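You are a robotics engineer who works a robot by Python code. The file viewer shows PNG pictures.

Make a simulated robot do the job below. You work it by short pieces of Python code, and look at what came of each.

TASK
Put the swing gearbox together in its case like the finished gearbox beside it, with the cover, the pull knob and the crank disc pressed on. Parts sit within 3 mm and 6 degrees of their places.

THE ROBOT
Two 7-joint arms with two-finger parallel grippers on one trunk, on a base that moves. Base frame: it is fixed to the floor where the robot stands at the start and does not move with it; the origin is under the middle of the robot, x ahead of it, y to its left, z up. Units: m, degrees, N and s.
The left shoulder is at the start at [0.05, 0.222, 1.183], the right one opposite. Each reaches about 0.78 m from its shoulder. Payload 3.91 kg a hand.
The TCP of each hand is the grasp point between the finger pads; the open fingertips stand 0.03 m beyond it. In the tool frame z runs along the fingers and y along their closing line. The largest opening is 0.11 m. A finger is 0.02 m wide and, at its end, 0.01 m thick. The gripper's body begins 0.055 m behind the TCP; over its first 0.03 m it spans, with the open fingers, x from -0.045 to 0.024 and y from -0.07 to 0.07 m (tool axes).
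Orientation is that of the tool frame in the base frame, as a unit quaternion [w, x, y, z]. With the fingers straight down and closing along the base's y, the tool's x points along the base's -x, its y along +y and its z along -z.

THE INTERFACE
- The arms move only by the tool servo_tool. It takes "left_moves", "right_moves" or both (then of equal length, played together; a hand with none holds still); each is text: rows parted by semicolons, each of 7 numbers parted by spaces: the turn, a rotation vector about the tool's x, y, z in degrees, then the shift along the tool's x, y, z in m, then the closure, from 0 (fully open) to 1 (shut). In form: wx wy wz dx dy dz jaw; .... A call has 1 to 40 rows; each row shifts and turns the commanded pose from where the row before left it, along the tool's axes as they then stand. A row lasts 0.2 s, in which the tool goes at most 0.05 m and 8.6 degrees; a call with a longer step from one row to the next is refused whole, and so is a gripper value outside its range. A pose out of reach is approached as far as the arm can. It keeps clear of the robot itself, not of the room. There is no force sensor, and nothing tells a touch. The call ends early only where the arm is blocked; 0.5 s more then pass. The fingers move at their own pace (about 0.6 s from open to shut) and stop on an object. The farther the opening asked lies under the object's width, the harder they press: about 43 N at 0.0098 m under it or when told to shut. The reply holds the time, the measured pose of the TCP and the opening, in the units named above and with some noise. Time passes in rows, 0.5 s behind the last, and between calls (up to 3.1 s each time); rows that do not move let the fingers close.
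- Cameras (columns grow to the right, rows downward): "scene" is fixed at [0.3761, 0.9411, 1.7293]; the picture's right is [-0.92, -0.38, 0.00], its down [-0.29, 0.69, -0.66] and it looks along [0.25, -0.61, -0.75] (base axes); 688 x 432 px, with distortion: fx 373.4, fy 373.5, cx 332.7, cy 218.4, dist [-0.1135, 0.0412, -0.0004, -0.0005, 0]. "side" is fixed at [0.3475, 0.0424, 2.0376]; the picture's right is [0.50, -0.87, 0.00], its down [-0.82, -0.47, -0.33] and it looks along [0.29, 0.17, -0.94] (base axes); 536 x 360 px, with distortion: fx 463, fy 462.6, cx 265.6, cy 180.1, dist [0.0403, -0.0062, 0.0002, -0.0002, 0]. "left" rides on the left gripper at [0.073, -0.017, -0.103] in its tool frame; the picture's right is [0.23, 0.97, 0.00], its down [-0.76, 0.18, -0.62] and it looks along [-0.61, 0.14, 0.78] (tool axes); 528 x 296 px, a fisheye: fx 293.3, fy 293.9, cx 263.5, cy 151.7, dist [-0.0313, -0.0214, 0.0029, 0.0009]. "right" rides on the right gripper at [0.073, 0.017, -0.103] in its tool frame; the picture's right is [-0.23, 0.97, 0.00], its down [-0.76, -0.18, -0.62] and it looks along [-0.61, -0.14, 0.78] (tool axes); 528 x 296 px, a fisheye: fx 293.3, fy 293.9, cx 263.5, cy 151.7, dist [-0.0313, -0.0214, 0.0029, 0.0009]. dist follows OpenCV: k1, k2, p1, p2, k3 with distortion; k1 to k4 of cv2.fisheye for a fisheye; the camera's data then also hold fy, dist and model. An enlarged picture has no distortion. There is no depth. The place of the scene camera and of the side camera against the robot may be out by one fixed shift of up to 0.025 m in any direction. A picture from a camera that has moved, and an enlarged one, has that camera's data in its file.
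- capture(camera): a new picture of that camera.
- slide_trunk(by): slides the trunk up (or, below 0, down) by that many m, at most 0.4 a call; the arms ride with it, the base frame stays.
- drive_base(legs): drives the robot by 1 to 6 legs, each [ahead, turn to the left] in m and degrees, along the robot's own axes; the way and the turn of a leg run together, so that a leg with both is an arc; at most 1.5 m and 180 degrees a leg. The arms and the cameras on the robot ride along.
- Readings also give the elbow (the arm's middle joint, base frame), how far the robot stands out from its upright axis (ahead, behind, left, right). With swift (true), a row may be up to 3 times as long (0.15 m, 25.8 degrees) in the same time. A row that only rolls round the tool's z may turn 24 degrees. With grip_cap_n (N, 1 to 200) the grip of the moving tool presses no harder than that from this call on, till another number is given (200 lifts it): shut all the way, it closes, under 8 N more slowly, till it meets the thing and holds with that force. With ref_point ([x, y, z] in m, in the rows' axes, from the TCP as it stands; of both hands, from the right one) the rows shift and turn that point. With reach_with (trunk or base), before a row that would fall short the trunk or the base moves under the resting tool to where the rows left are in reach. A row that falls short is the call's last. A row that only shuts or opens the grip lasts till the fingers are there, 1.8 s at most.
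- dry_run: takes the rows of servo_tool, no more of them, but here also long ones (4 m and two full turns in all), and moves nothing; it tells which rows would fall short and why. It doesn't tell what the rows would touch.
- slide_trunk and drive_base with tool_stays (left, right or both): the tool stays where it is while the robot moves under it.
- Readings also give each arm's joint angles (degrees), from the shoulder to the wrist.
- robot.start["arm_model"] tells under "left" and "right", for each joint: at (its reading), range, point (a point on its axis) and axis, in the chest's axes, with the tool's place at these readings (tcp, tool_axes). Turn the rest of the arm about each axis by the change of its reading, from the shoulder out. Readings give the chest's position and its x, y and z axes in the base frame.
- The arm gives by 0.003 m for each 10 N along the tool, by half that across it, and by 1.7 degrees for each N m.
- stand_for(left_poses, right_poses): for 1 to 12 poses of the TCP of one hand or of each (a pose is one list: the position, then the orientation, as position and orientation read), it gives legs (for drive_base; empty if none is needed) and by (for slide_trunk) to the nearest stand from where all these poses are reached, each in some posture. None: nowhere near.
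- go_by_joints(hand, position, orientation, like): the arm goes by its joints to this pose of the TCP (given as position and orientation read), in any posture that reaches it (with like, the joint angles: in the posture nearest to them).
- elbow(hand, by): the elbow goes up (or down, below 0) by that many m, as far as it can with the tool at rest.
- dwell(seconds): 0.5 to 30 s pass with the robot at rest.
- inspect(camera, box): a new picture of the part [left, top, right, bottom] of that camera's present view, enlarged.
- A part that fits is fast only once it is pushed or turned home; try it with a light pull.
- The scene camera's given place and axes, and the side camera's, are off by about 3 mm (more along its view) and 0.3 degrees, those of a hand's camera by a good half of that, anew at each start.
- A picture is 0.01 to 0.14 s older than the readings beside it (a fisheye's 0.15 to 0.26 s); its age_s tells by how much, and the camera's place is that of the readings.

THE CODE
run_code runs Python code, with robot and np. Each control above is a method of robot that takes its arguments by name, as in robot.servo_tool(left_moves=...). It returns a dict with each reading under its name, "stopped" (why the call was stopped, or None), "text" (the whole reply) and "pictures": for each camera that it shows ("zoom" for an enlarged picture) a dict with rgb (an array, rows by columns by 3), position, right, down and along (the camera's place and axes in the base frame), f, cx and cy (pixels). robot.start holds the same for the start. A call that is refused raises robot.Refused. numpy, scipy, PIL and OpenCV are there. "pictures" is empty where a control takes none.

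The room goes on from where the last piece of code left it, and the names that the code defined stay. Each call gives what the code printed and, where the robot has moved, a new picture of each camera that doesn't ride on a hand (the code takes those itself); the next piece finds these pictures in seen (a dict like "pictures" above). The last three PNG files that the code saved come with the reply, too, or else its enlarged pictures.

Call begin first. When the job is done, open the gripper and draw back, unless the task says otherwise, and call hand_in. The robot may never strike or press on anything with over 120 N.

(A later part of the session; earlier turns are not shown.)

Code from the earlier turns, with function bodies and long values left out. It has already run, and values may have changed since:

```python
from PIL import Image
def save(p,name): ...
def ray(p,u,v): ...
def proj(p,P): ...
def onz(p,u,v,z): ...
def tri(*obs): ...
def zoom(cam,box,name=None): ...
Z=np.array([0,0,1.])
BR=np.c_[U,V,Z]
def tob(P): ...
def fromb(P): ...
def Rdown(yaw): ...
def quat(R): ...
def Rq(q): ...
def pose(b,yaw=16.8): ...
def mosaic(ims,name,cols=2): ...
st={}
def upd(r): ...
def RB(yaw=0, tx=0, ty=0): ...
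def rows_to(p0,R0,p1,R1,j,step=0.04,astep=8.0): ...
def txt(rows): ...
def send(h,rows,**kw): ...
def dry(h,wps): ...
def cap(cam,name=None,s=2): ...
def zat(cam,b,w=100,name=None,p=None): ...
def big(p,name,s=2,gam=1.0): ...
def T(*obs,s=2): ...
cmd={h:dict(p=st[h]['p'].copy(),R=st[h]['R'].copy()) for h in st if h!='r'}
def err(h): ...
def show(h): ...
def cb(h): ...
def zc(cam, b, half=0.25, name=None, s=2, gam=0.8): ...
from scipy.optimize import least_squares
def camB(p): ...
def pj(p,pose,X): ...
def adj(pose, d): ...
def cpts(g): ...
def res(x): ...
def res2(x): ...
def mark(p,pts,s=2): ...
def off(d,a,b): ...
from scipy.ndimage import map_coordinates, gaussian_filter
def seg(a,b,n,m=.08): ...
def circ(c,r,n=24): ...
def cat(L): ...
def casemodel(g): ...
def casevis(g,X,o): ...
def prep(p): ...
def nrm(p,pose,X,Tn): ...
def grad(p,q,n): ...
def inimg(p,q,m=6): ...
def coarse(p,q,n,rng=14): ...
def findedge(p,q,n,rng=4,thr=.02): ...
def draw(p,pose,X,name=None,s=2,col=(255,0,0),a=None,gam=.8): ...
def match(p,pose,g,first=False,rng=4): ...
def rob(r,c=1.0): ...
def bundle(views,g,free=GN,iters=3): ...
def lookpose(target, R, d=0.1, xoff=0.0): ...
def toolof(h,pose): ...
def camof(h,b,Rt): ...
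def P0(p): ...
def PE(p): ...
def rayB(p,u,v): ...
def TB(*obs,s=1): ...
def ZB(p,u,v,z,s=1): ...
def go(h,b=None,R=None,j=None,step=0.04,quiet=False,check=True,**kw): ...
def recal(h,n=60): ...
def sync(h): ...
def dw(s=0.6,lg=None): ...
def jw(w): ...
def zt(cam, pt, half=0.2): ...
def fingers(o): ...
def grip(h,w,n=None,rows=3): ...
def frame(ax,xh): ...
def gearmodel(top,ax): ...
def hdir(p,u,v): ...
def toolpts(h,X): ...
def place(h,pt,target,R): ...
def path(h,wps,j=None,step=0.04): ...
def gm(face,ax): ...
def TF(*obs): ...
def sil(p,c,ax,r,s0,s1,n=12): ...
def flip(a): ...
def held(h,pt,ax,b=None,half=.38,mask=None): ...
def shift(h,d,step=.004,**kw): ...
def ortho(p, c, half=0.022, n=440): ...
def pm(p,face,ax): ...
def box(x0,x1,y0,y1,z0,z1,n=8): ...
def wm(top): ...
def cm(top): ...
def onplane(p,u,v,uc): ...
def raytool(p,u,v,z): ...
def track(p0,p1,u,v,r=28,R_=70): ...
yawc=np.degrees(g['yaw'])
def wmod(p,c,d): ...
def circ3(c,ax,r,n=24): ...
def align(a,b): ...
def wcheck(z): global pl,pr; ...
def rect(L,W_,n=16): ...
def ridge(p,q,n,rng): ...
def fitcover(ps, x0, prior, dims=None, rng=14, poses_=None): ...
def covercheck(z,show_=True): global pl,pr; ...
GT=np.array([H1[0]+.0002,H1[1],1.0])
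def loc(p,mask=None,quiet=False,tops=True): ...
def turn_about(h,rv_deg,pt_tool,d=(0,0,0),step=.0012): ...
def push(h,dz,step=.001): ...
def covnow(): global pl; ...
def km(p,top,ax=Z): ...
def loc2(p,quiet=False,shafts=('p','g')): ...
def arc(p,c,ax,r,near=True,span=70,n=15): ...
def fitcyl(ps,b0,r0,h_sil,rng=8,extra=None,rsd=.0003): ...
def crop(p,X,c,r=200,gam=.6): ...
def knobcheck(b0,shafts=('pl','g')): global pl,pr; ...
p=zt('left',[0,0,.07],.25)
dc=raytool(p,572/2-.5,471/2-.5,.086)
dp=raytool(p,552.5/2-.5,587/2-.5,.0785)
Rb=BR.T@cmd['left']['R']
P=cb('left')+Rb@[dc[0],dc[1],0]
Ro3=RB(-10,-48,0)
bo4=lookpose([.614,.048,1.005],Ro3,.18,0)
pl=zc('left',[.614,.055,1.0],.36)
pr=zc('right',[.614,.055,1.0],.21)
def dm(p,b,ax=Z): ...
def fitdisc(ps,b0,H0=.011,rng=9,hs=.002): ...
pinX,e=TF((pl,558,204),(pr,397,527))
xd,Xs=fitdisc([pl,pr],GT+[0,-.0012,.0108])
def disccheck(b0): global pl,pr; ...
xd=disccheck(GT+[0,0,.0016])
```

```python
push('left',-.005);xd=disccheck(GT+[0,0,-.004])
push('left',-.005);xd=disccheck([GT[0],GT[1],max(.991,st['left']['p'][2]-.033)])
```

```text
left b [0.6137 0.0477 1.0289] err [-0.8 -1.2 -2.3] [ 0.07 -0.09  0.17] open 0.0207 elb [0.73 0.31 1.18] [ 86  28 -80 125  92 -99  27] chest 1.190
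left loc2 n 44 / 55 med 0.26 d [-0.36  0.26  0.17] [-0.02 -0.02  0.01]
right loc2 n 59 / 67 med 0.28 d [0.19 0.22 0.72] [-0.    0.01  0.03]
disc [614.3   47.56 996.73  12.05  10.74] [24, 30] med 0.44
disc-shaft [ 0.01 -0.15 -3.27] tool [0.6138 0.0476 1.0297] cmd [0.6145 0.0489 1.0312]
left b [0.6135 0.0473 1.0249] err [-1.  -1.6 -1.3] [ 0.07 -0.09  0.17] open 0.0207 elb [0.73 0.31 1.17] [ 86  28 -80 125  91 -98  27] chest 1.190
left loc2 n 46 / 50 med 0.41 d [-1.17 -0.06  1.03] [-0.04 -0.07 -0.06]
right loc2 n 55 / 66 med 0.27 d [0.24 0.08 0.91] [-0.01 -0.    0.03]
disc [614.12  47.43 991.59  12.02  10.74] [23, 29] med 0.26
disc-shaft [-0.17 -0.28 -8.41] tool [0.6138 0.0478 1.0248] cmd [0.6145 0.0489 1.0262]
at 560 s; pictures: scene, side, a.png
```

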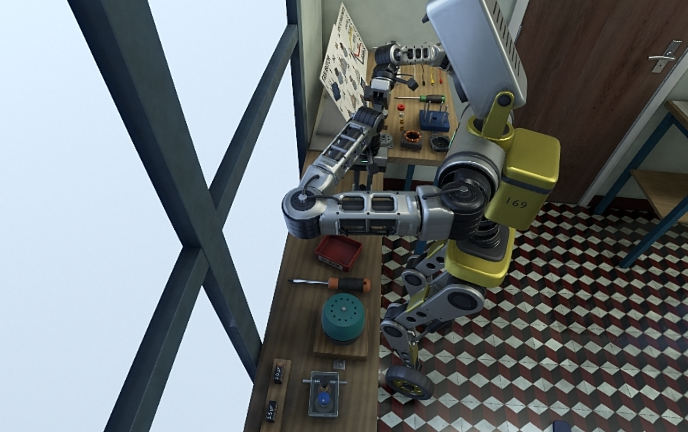

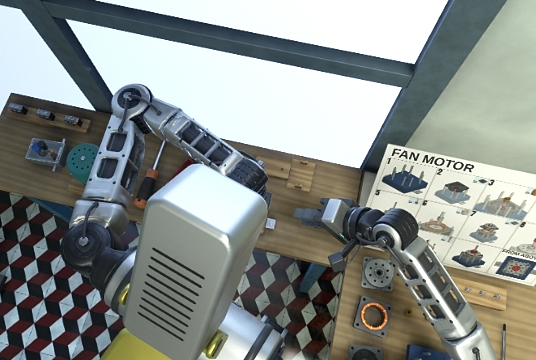

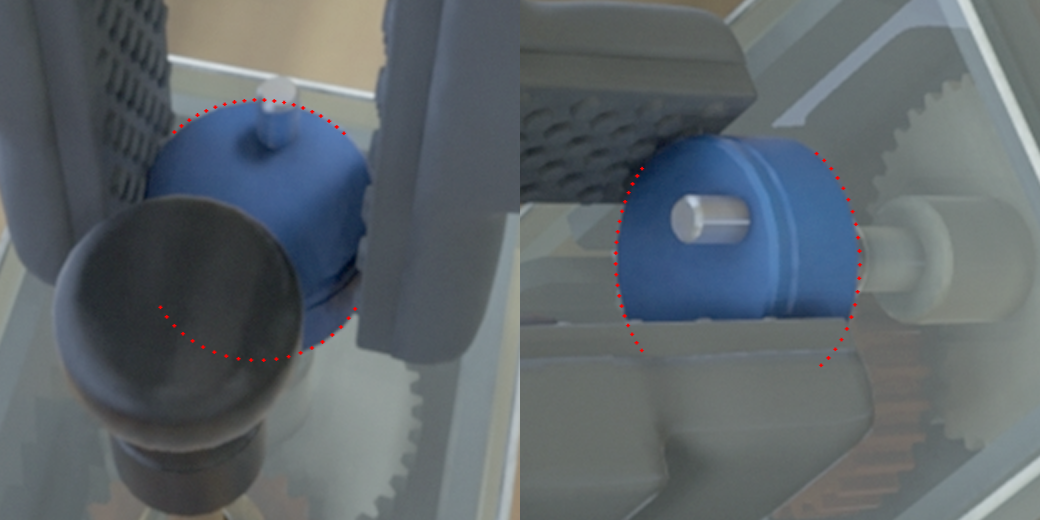

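```python
for dz in(-.004,-.004):
    push('left',dz);xd=disccheck([GT[0],GT[1],.991])
push('left',.0075,.0015);xd=disccheck([GT[0],GT[1],.991]);pr0=pr
push('left',.0028,.0006);xd=disccheck([GT[0],GT[1],st['left']['p'][2]-.033]);pr1=pr
def hubm(): return cat([circ([GT[0],GT[1],.9725],.0056,24),circ([GT[0],GT[1],.991],.0108,30)])[0]
mosaic([crop(q,hubm(),[GT[0],GT[1],.98],260) for q in(pr0,pr1)],'a.png')
```

```text
left b [0.6134 0.0474 1.0245] err [-1.1 -1.5  2.3] [-0.02 -0.16  0.17] open 0.0207 elb [0.73 0.31 1.17] [ 86  28 -80 125  91 -98  27] chest 1.190
left loc2 n 42 / 50 med 0.31 d [-0.63  0.05  0.55] [-0.   -0.03  0.02]
right loc2 n 53 / 64 med 0.23 d [ 0.22 -0.14  0.91] [-0.01 -0.01  0.03]
disc [614.01  47.38 991.35  12.04  10.7 ] [25, 30] med 0.28
disc-shaft [-0.28 -0.33 -8.65] tool [0.6137 0.0474 1.024 ] cmd [0.6145 0.0489 1.0222]
left b [0.6134 0.0474 1.0245] err [-1.1 -1.5  6.3] [ 0.02 -0.41  0.07] open 0.0207 elb [0.72 0.31 1.17] [ 86  28 -80 125  91 -98  26] chest 1.190
left loc2 n 39 / 49 med 0.39 d [-0.27 -0.53  0.39] [-0.   -0.02 -0.03]
right loc2 n 52 / 65 med 0.24 d [ 0.55 -0.35  0.72] [0.02 0.03 0.02]
disc [613.97  47.35 991.29  12.04  10.71] [24, 30] med 0.25
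disc-shaft [-0.32 -0.36 -8.71] tool [0.6135 0.0476 1.0243] cmd [0.6145 0.0489 1.0182]
left b [0.6135 0.0474 1.0245] err [-1.  -1.5 -1.2] [-0.02 -0.16  0.07] open 0.0207 elb [0.72 0.31 1.17] [ 86  28 -80 125  91 -98  27] chest 1.188
left loc2 n 41 / 47 med 0.25 d [-0.82  0.01  1.05] [-0.03 -0.05 -0.04]
right loc2 n 54 / 64 med 0.24 d [0.51 0.43 0.8 ] [-0.04  0.05  0.06]
disc [614.02  47.4  991.31  12.02  10.74] [24, 30] med 0.26
disc-shaft [-0.27 -0.31 -8.69] tool [0.6137 0.0476 1.0243] cmd [0.6145 0.0489 1.0257]
left b [0.6129 0.0482 1.0276] err [-1.6 -0.7 -0.9] [ 0.14 -0.18  0.07] open 0.0207 elb [0.72 0.31 1.17] [ 86  28 -80 125  92 -99  27] chest 1.188
left loc2 n 42 / 55 med 0.45 d [-0.7  -0.25  1.45] [-0.03 -0.04 -0.05]
right loc2 n 59 / 62 med 0.24 d [0.45 0.33 0.77] [-0.08  0.03  0.09]
disc [613.98  47.59 993.87  12.03  10.73] [26, 29] med 0.27
disc-shaft [-0.31 -0.12 -6.13] tool [0.6136 0.048  1.0271] cmd [0.6145 0.0489 1.0285]
at 567 s; pictures: scene, side, a.png
```

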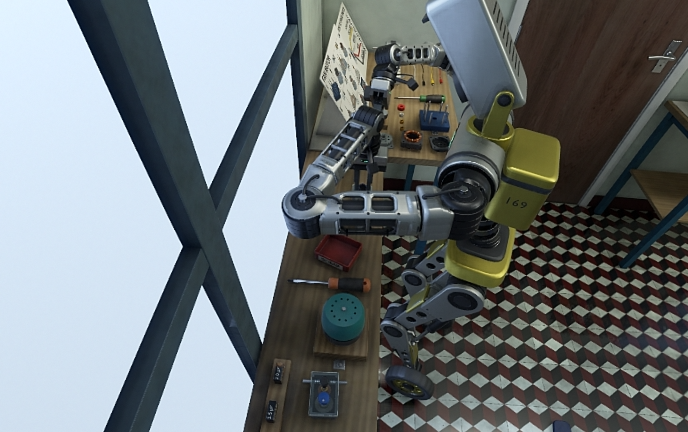

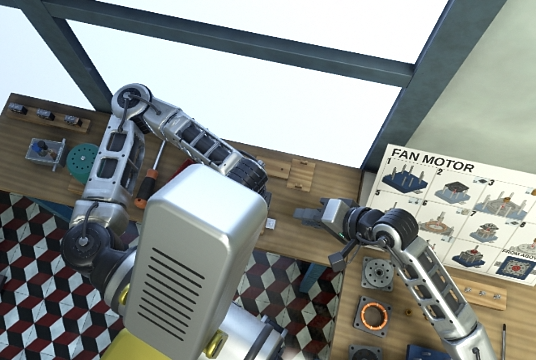

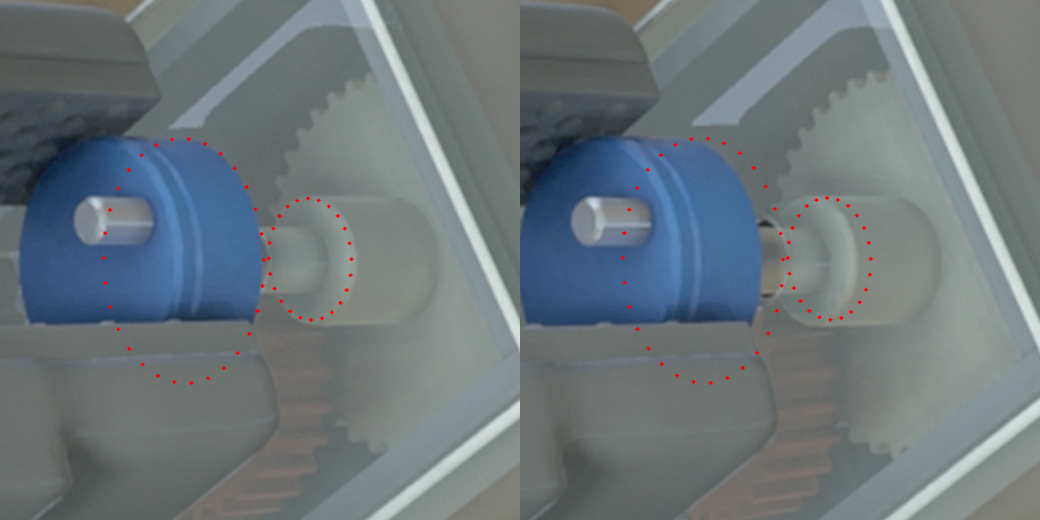

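```python
push('left',-.0045,.001);push('left',.001,.001)
grip('left',.032,None,4);dw()
shift('left',[0,-.002,.02],step=.005);shift('left',[0,0,.05],step=.01)
go('right',[.55,-.13,1.17],RB(0));go('right',[.46,-.17,1.17])
Q_={}
for k,(b,R) in enumerate([([.625,.072,1.10],RB(0)),([.545,.072,1.085],RB(0,0,-12)),([.614,.10,1.10],RB(-90))]):
    go('left',b,R,j=jw(.11));dw(lg='left');Q_[k]=zc('left',[.614,.062,.992],.26);loc2(Q_[k],shafts=())
big(Q_[0],'a.png',2,.7);big(Q_[1],'b.png',2,.7);big(Q_[2],'c.png',2,.7)
```

```text
left b [0.6137 0.0481 1.0259] err [-0.8 -0.8  1.9] [ 0.04 -0.25  0.07] open 0.0207 elb [0.73 0.31 1.17] [ 86  28 -80 125  91 -98  27] chest 1.188
left b [0.6137 0.0481 1.0259] err [-0.8 -0.8  0.9] [-0.02 -0.16  0.07] open 0.0207 elb [0.73 0.31 1.17] [ 86  28 -80 125  91 -98  27] chest 1.188
left opening 0.0317
left b [0.6148 0.0464 1.0441] err [ 0.4 -0.5 -0.9] [-0.02 -0.16  0.07] open 0.0317 elb [0.72 0.31 1.18] [  88   27  -78  124   94 -100   27] chest 1.188
left b [0.6129 0.0465 1.0926] err [-1.6 -0.4 -2.4] [ 0.14 -0.18  0.07] open 0.0317 elb [0.72 0.31 1.23] [ 98  27 -78 122 104 -99  26] chest 1.191
right b [ 0.5499 -0.1317  1.171 ] err [-0.1 -1.7  1. ] [-0.08  0.24 -0.12] open 0.0199 elb [ 0.42 -0.38  1.27] [ 112   41  -76  120  -60  105 -115] chest 1.182
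right b [ 0.4607 -0.1713  1.1702] err [ 0.7 -1.3  0.2] [ 0.1  -0.13 -0.12] open 0.0199 elb [ 0.33 -0.41  1.27] [ 119   60  -74  136  -49  106 -116] chest 1.183
left b [0.6237 0.0711 1.0982] err [-1.3 -0.9 -1.8] [-0.26 -0.19  0.22] open 0.1098 elb [0.71 0.34 1.26] [106  34 -84 124 110 -95 112] chest 1.182
left loc2 n 74 / 79 med 0.41 d [-0.52 -0.94  0.26] [ 0.11 -0.04  0.01]
left b [0.5433 0.0708 1.0847] err [-1.7 -1.2 -0.3] [ 0.13 -0.33  0.22] open 0.1098 elb [0.7  0.28 1.3 ] [114  20 -85 138 107 -91 138] chest 1.183
left loc2 n 70 / 71 med 0.23 d [-0.26 -0.5  -0.75] [ 0.08 -0.03  0.01]
left b [0.6131 0.1001 1.099 ] err [-0.9  0.1 -1. ] [-0.04  0.25  0.03] open 0.1098 elb [0.71 0.36 1.23] [  99   38  -75  129  109 -101   24] chest 1.182
left loc2 n 79 / 79 med 0.22 d [-0.34 -0.44  1.  ] [ 0.03 -0.04  0.  ]
at 585 s; pictures: scene, side, a.png, b.png, c.png
```

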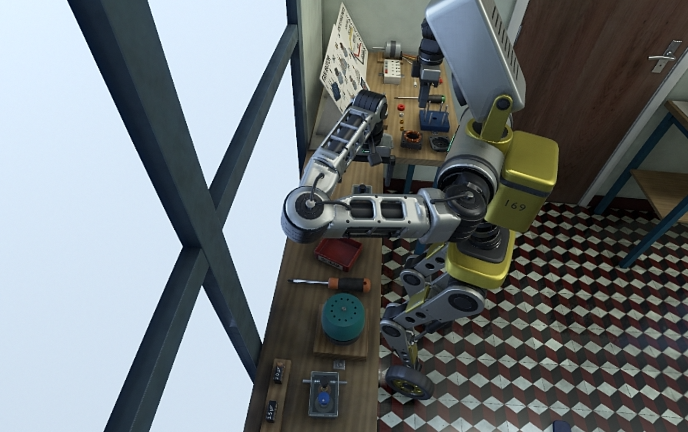

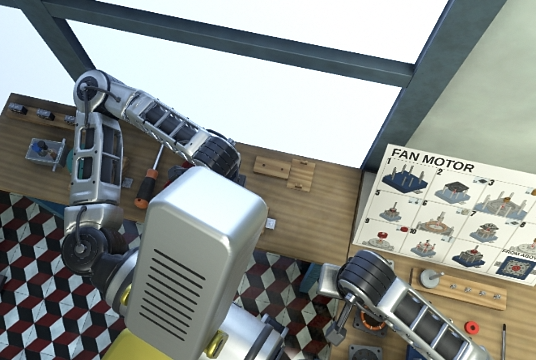

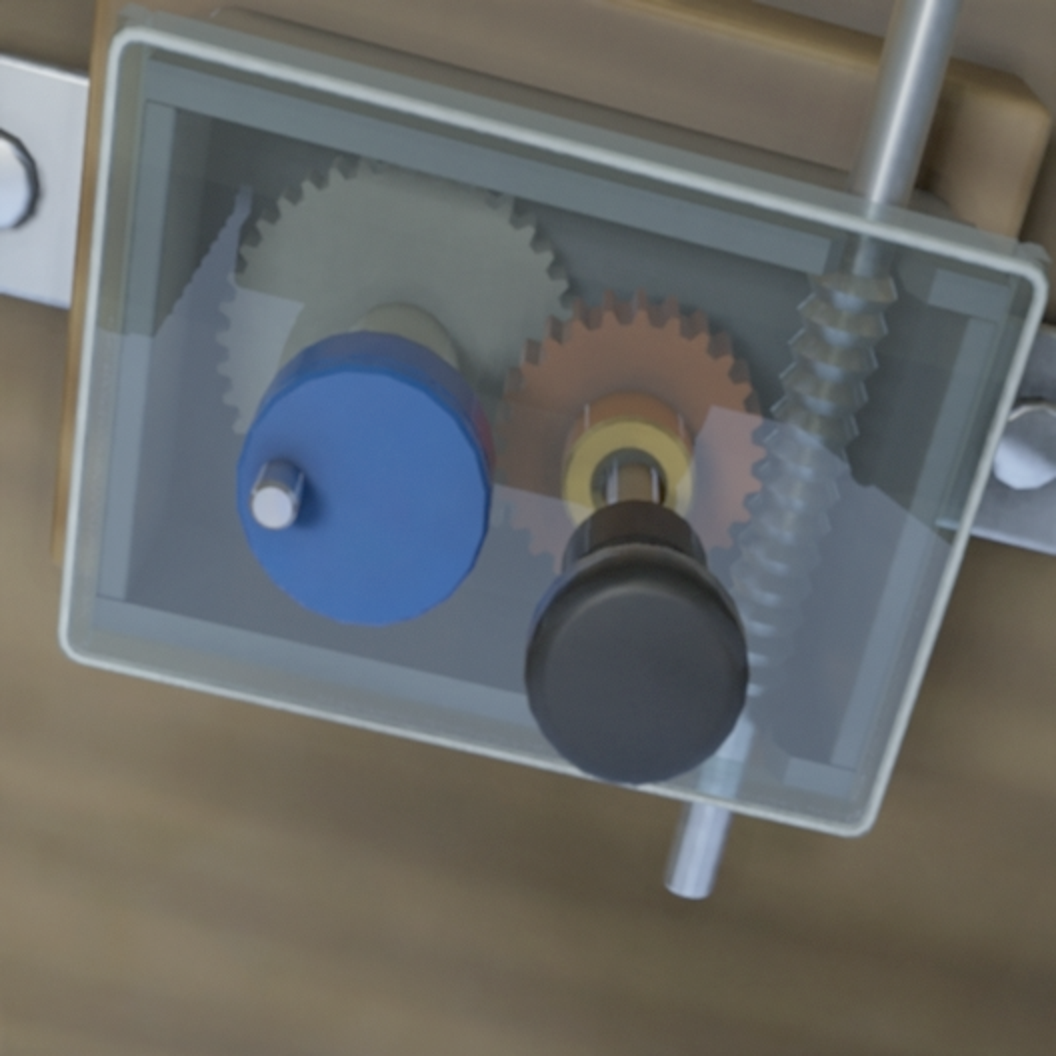

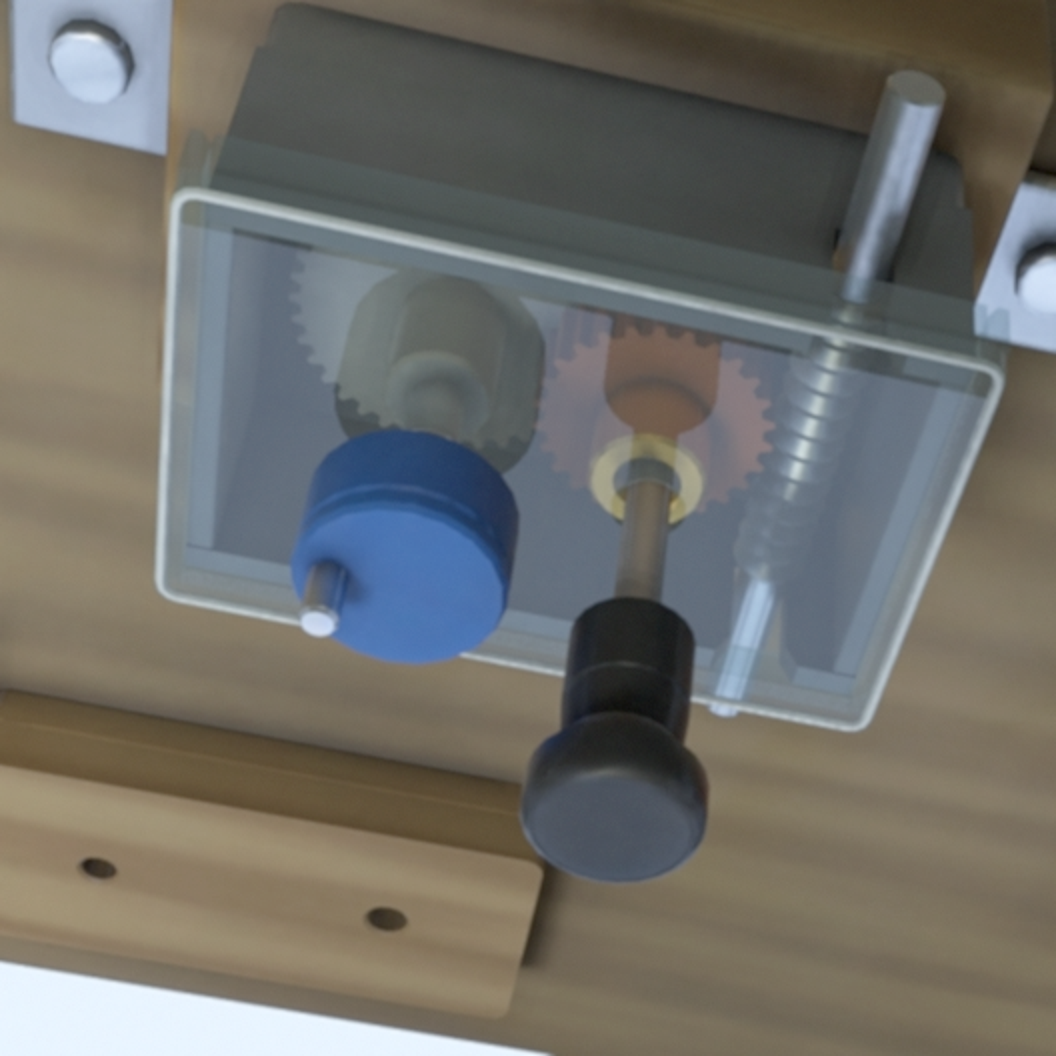

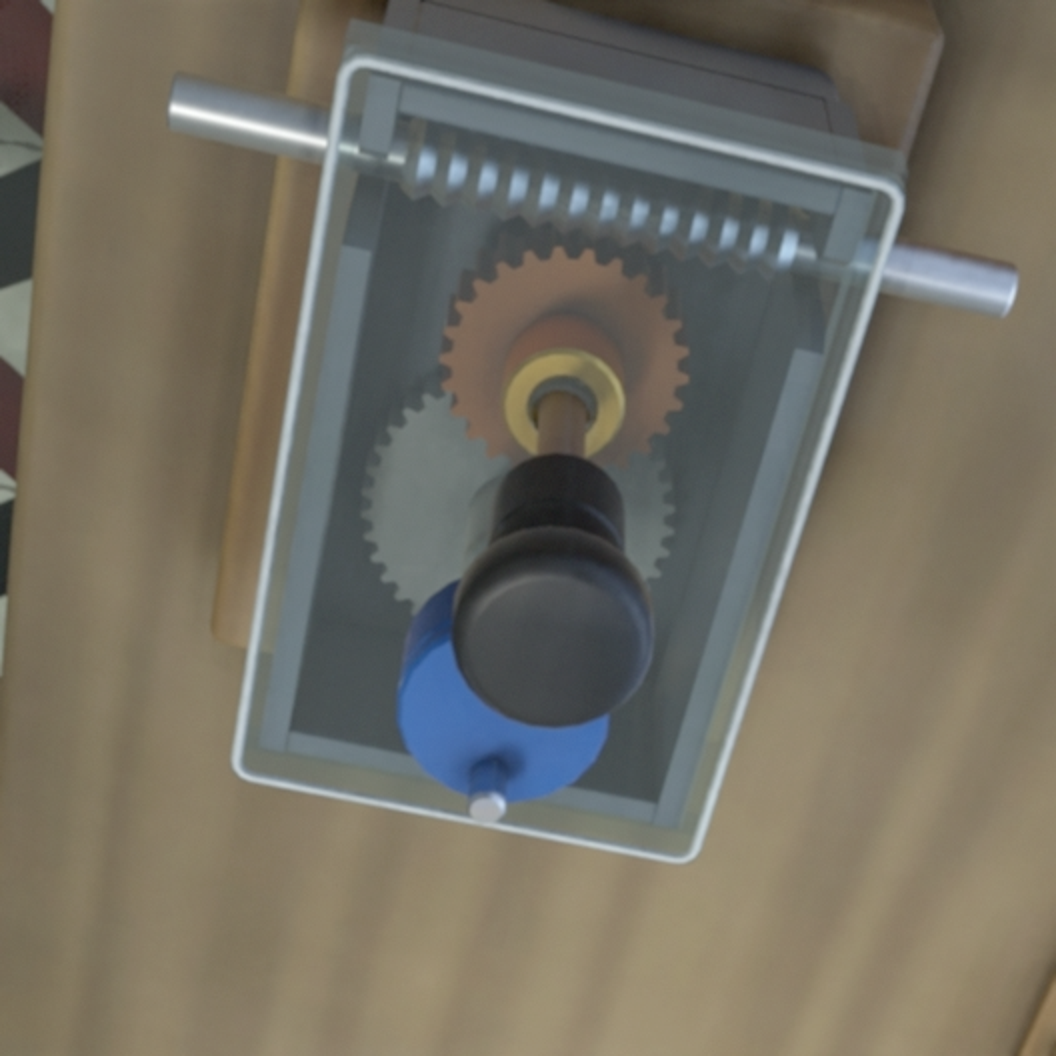

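```python
r=go('left',[.614,.10,1.16],RB(-90),j=jw(.11))
r=go('left',[.58,.25,1.19],RB(-60),j=jw(.11))
r=grip('right',.11)
try:
    print(r['text'])
except Exception as e:
    print(r, e)
```

```text
left b [0.6128 0.0994 1.16  ] err [-1.2 -0.6  0. ] [-0.07  0.09  0.19] open 0.1098 elb [0.7  0.36 1.28] [ 110   37  -74  123  120 -103   22] chest 1.183
left b [0.5784 0.2497 1.1894] err [-1.6 -0.3 -0.6] [-0.09  0.07  0.02] open 0.1098 elb [0.62 0.51 1.25] [ 119   68  -66  137  139 -113   42] chest 1.183
right opening 0.1099
t: 588.8
left_position: [0.4813, 0.4067, 1.189]
left_orientation: [-0.002, 0.368, 0.93, -0.001]
left_opening: 0.1098
left_joint angles: [119.3, 67.8, -65.9, 137.0, 138.7, -112.9, 42.0]
left_elbow: [0.448, 0.6639, 1.2536]
right_position: [0.4906, -0.0311, 1.17]
right_orientation: [-0.002, -0.145, 0.989, 0.001]
right_opening: 0.1099
right_joint angles: [118.4, 59.7, -73.6, 135.6, -49.0, 106.2, -115.5]
right_elbow: [0.4351, -0.2979, 1.2659]
right joints allow a turn about the tool's z of: [300.0, -60.0]
trunk travel left (down, up): [-0.425, 0.057]
robot x, y, heading: [0.2666, 0.1786, -2.7]
stands out: [0.293, 0.293, 0.554, 0.533]
chest position: [0.2646, 0.1807, 1.183]
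chest axes: [[0.9987, -0.051, 0.0], [0.051, 0.9987, 0.0], [0.0, 0.0, 1.0]]
at 589 s; pictures: scene, side
```

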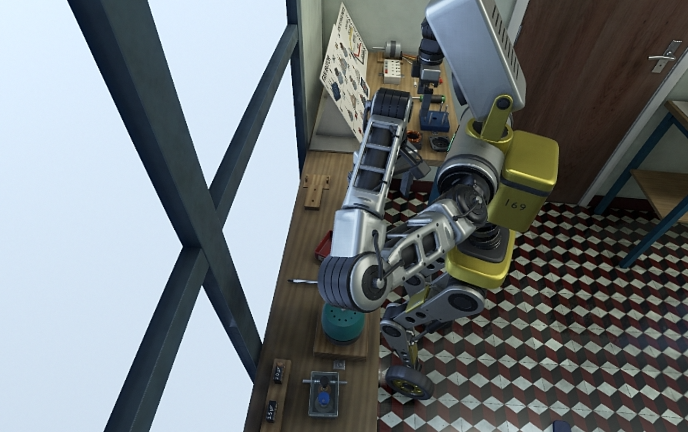

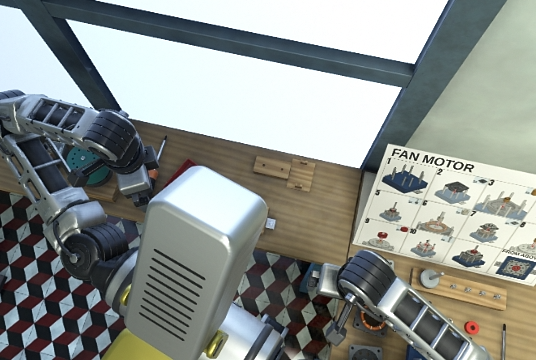

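```python
from PIL import Image
a=robot.capture(camera='left')['pictures']['left']
b=robot.capture(camera='right')['pictures']['right']
Image.fromarray(a['rgb']).resize((1056,592),Image.LANCZOS).save('fin_l.png')
Image.fromarray(b['rgb']).resize((1056,592),Image.LANCZOS).save('fin_r.png')
```

```text
at 589 s; pictures: fin_l.png, fin_r.png
```

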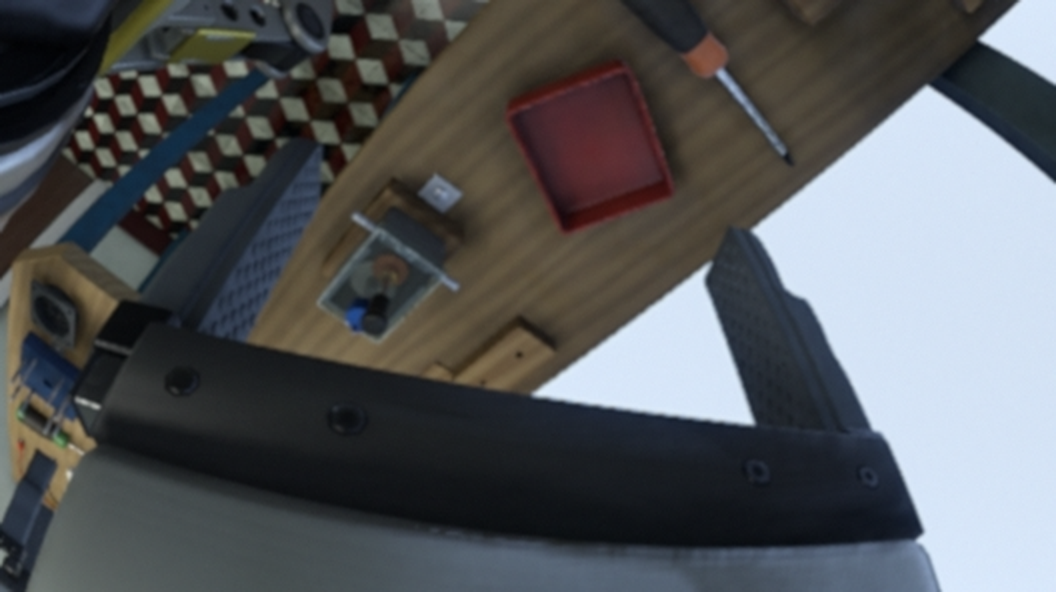

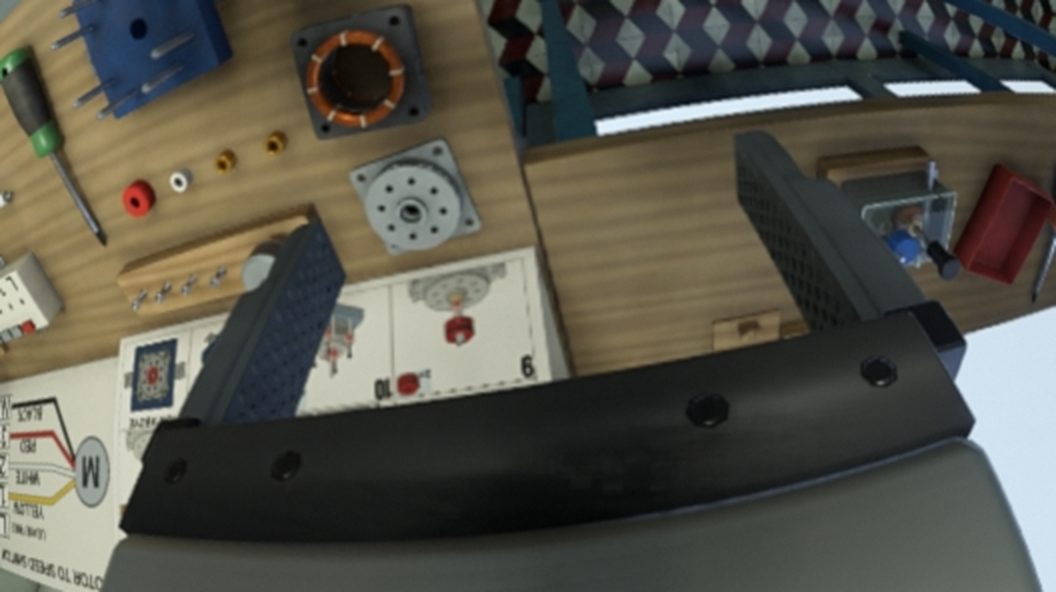

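Request:
hand_in()

```text
Handed in.
```

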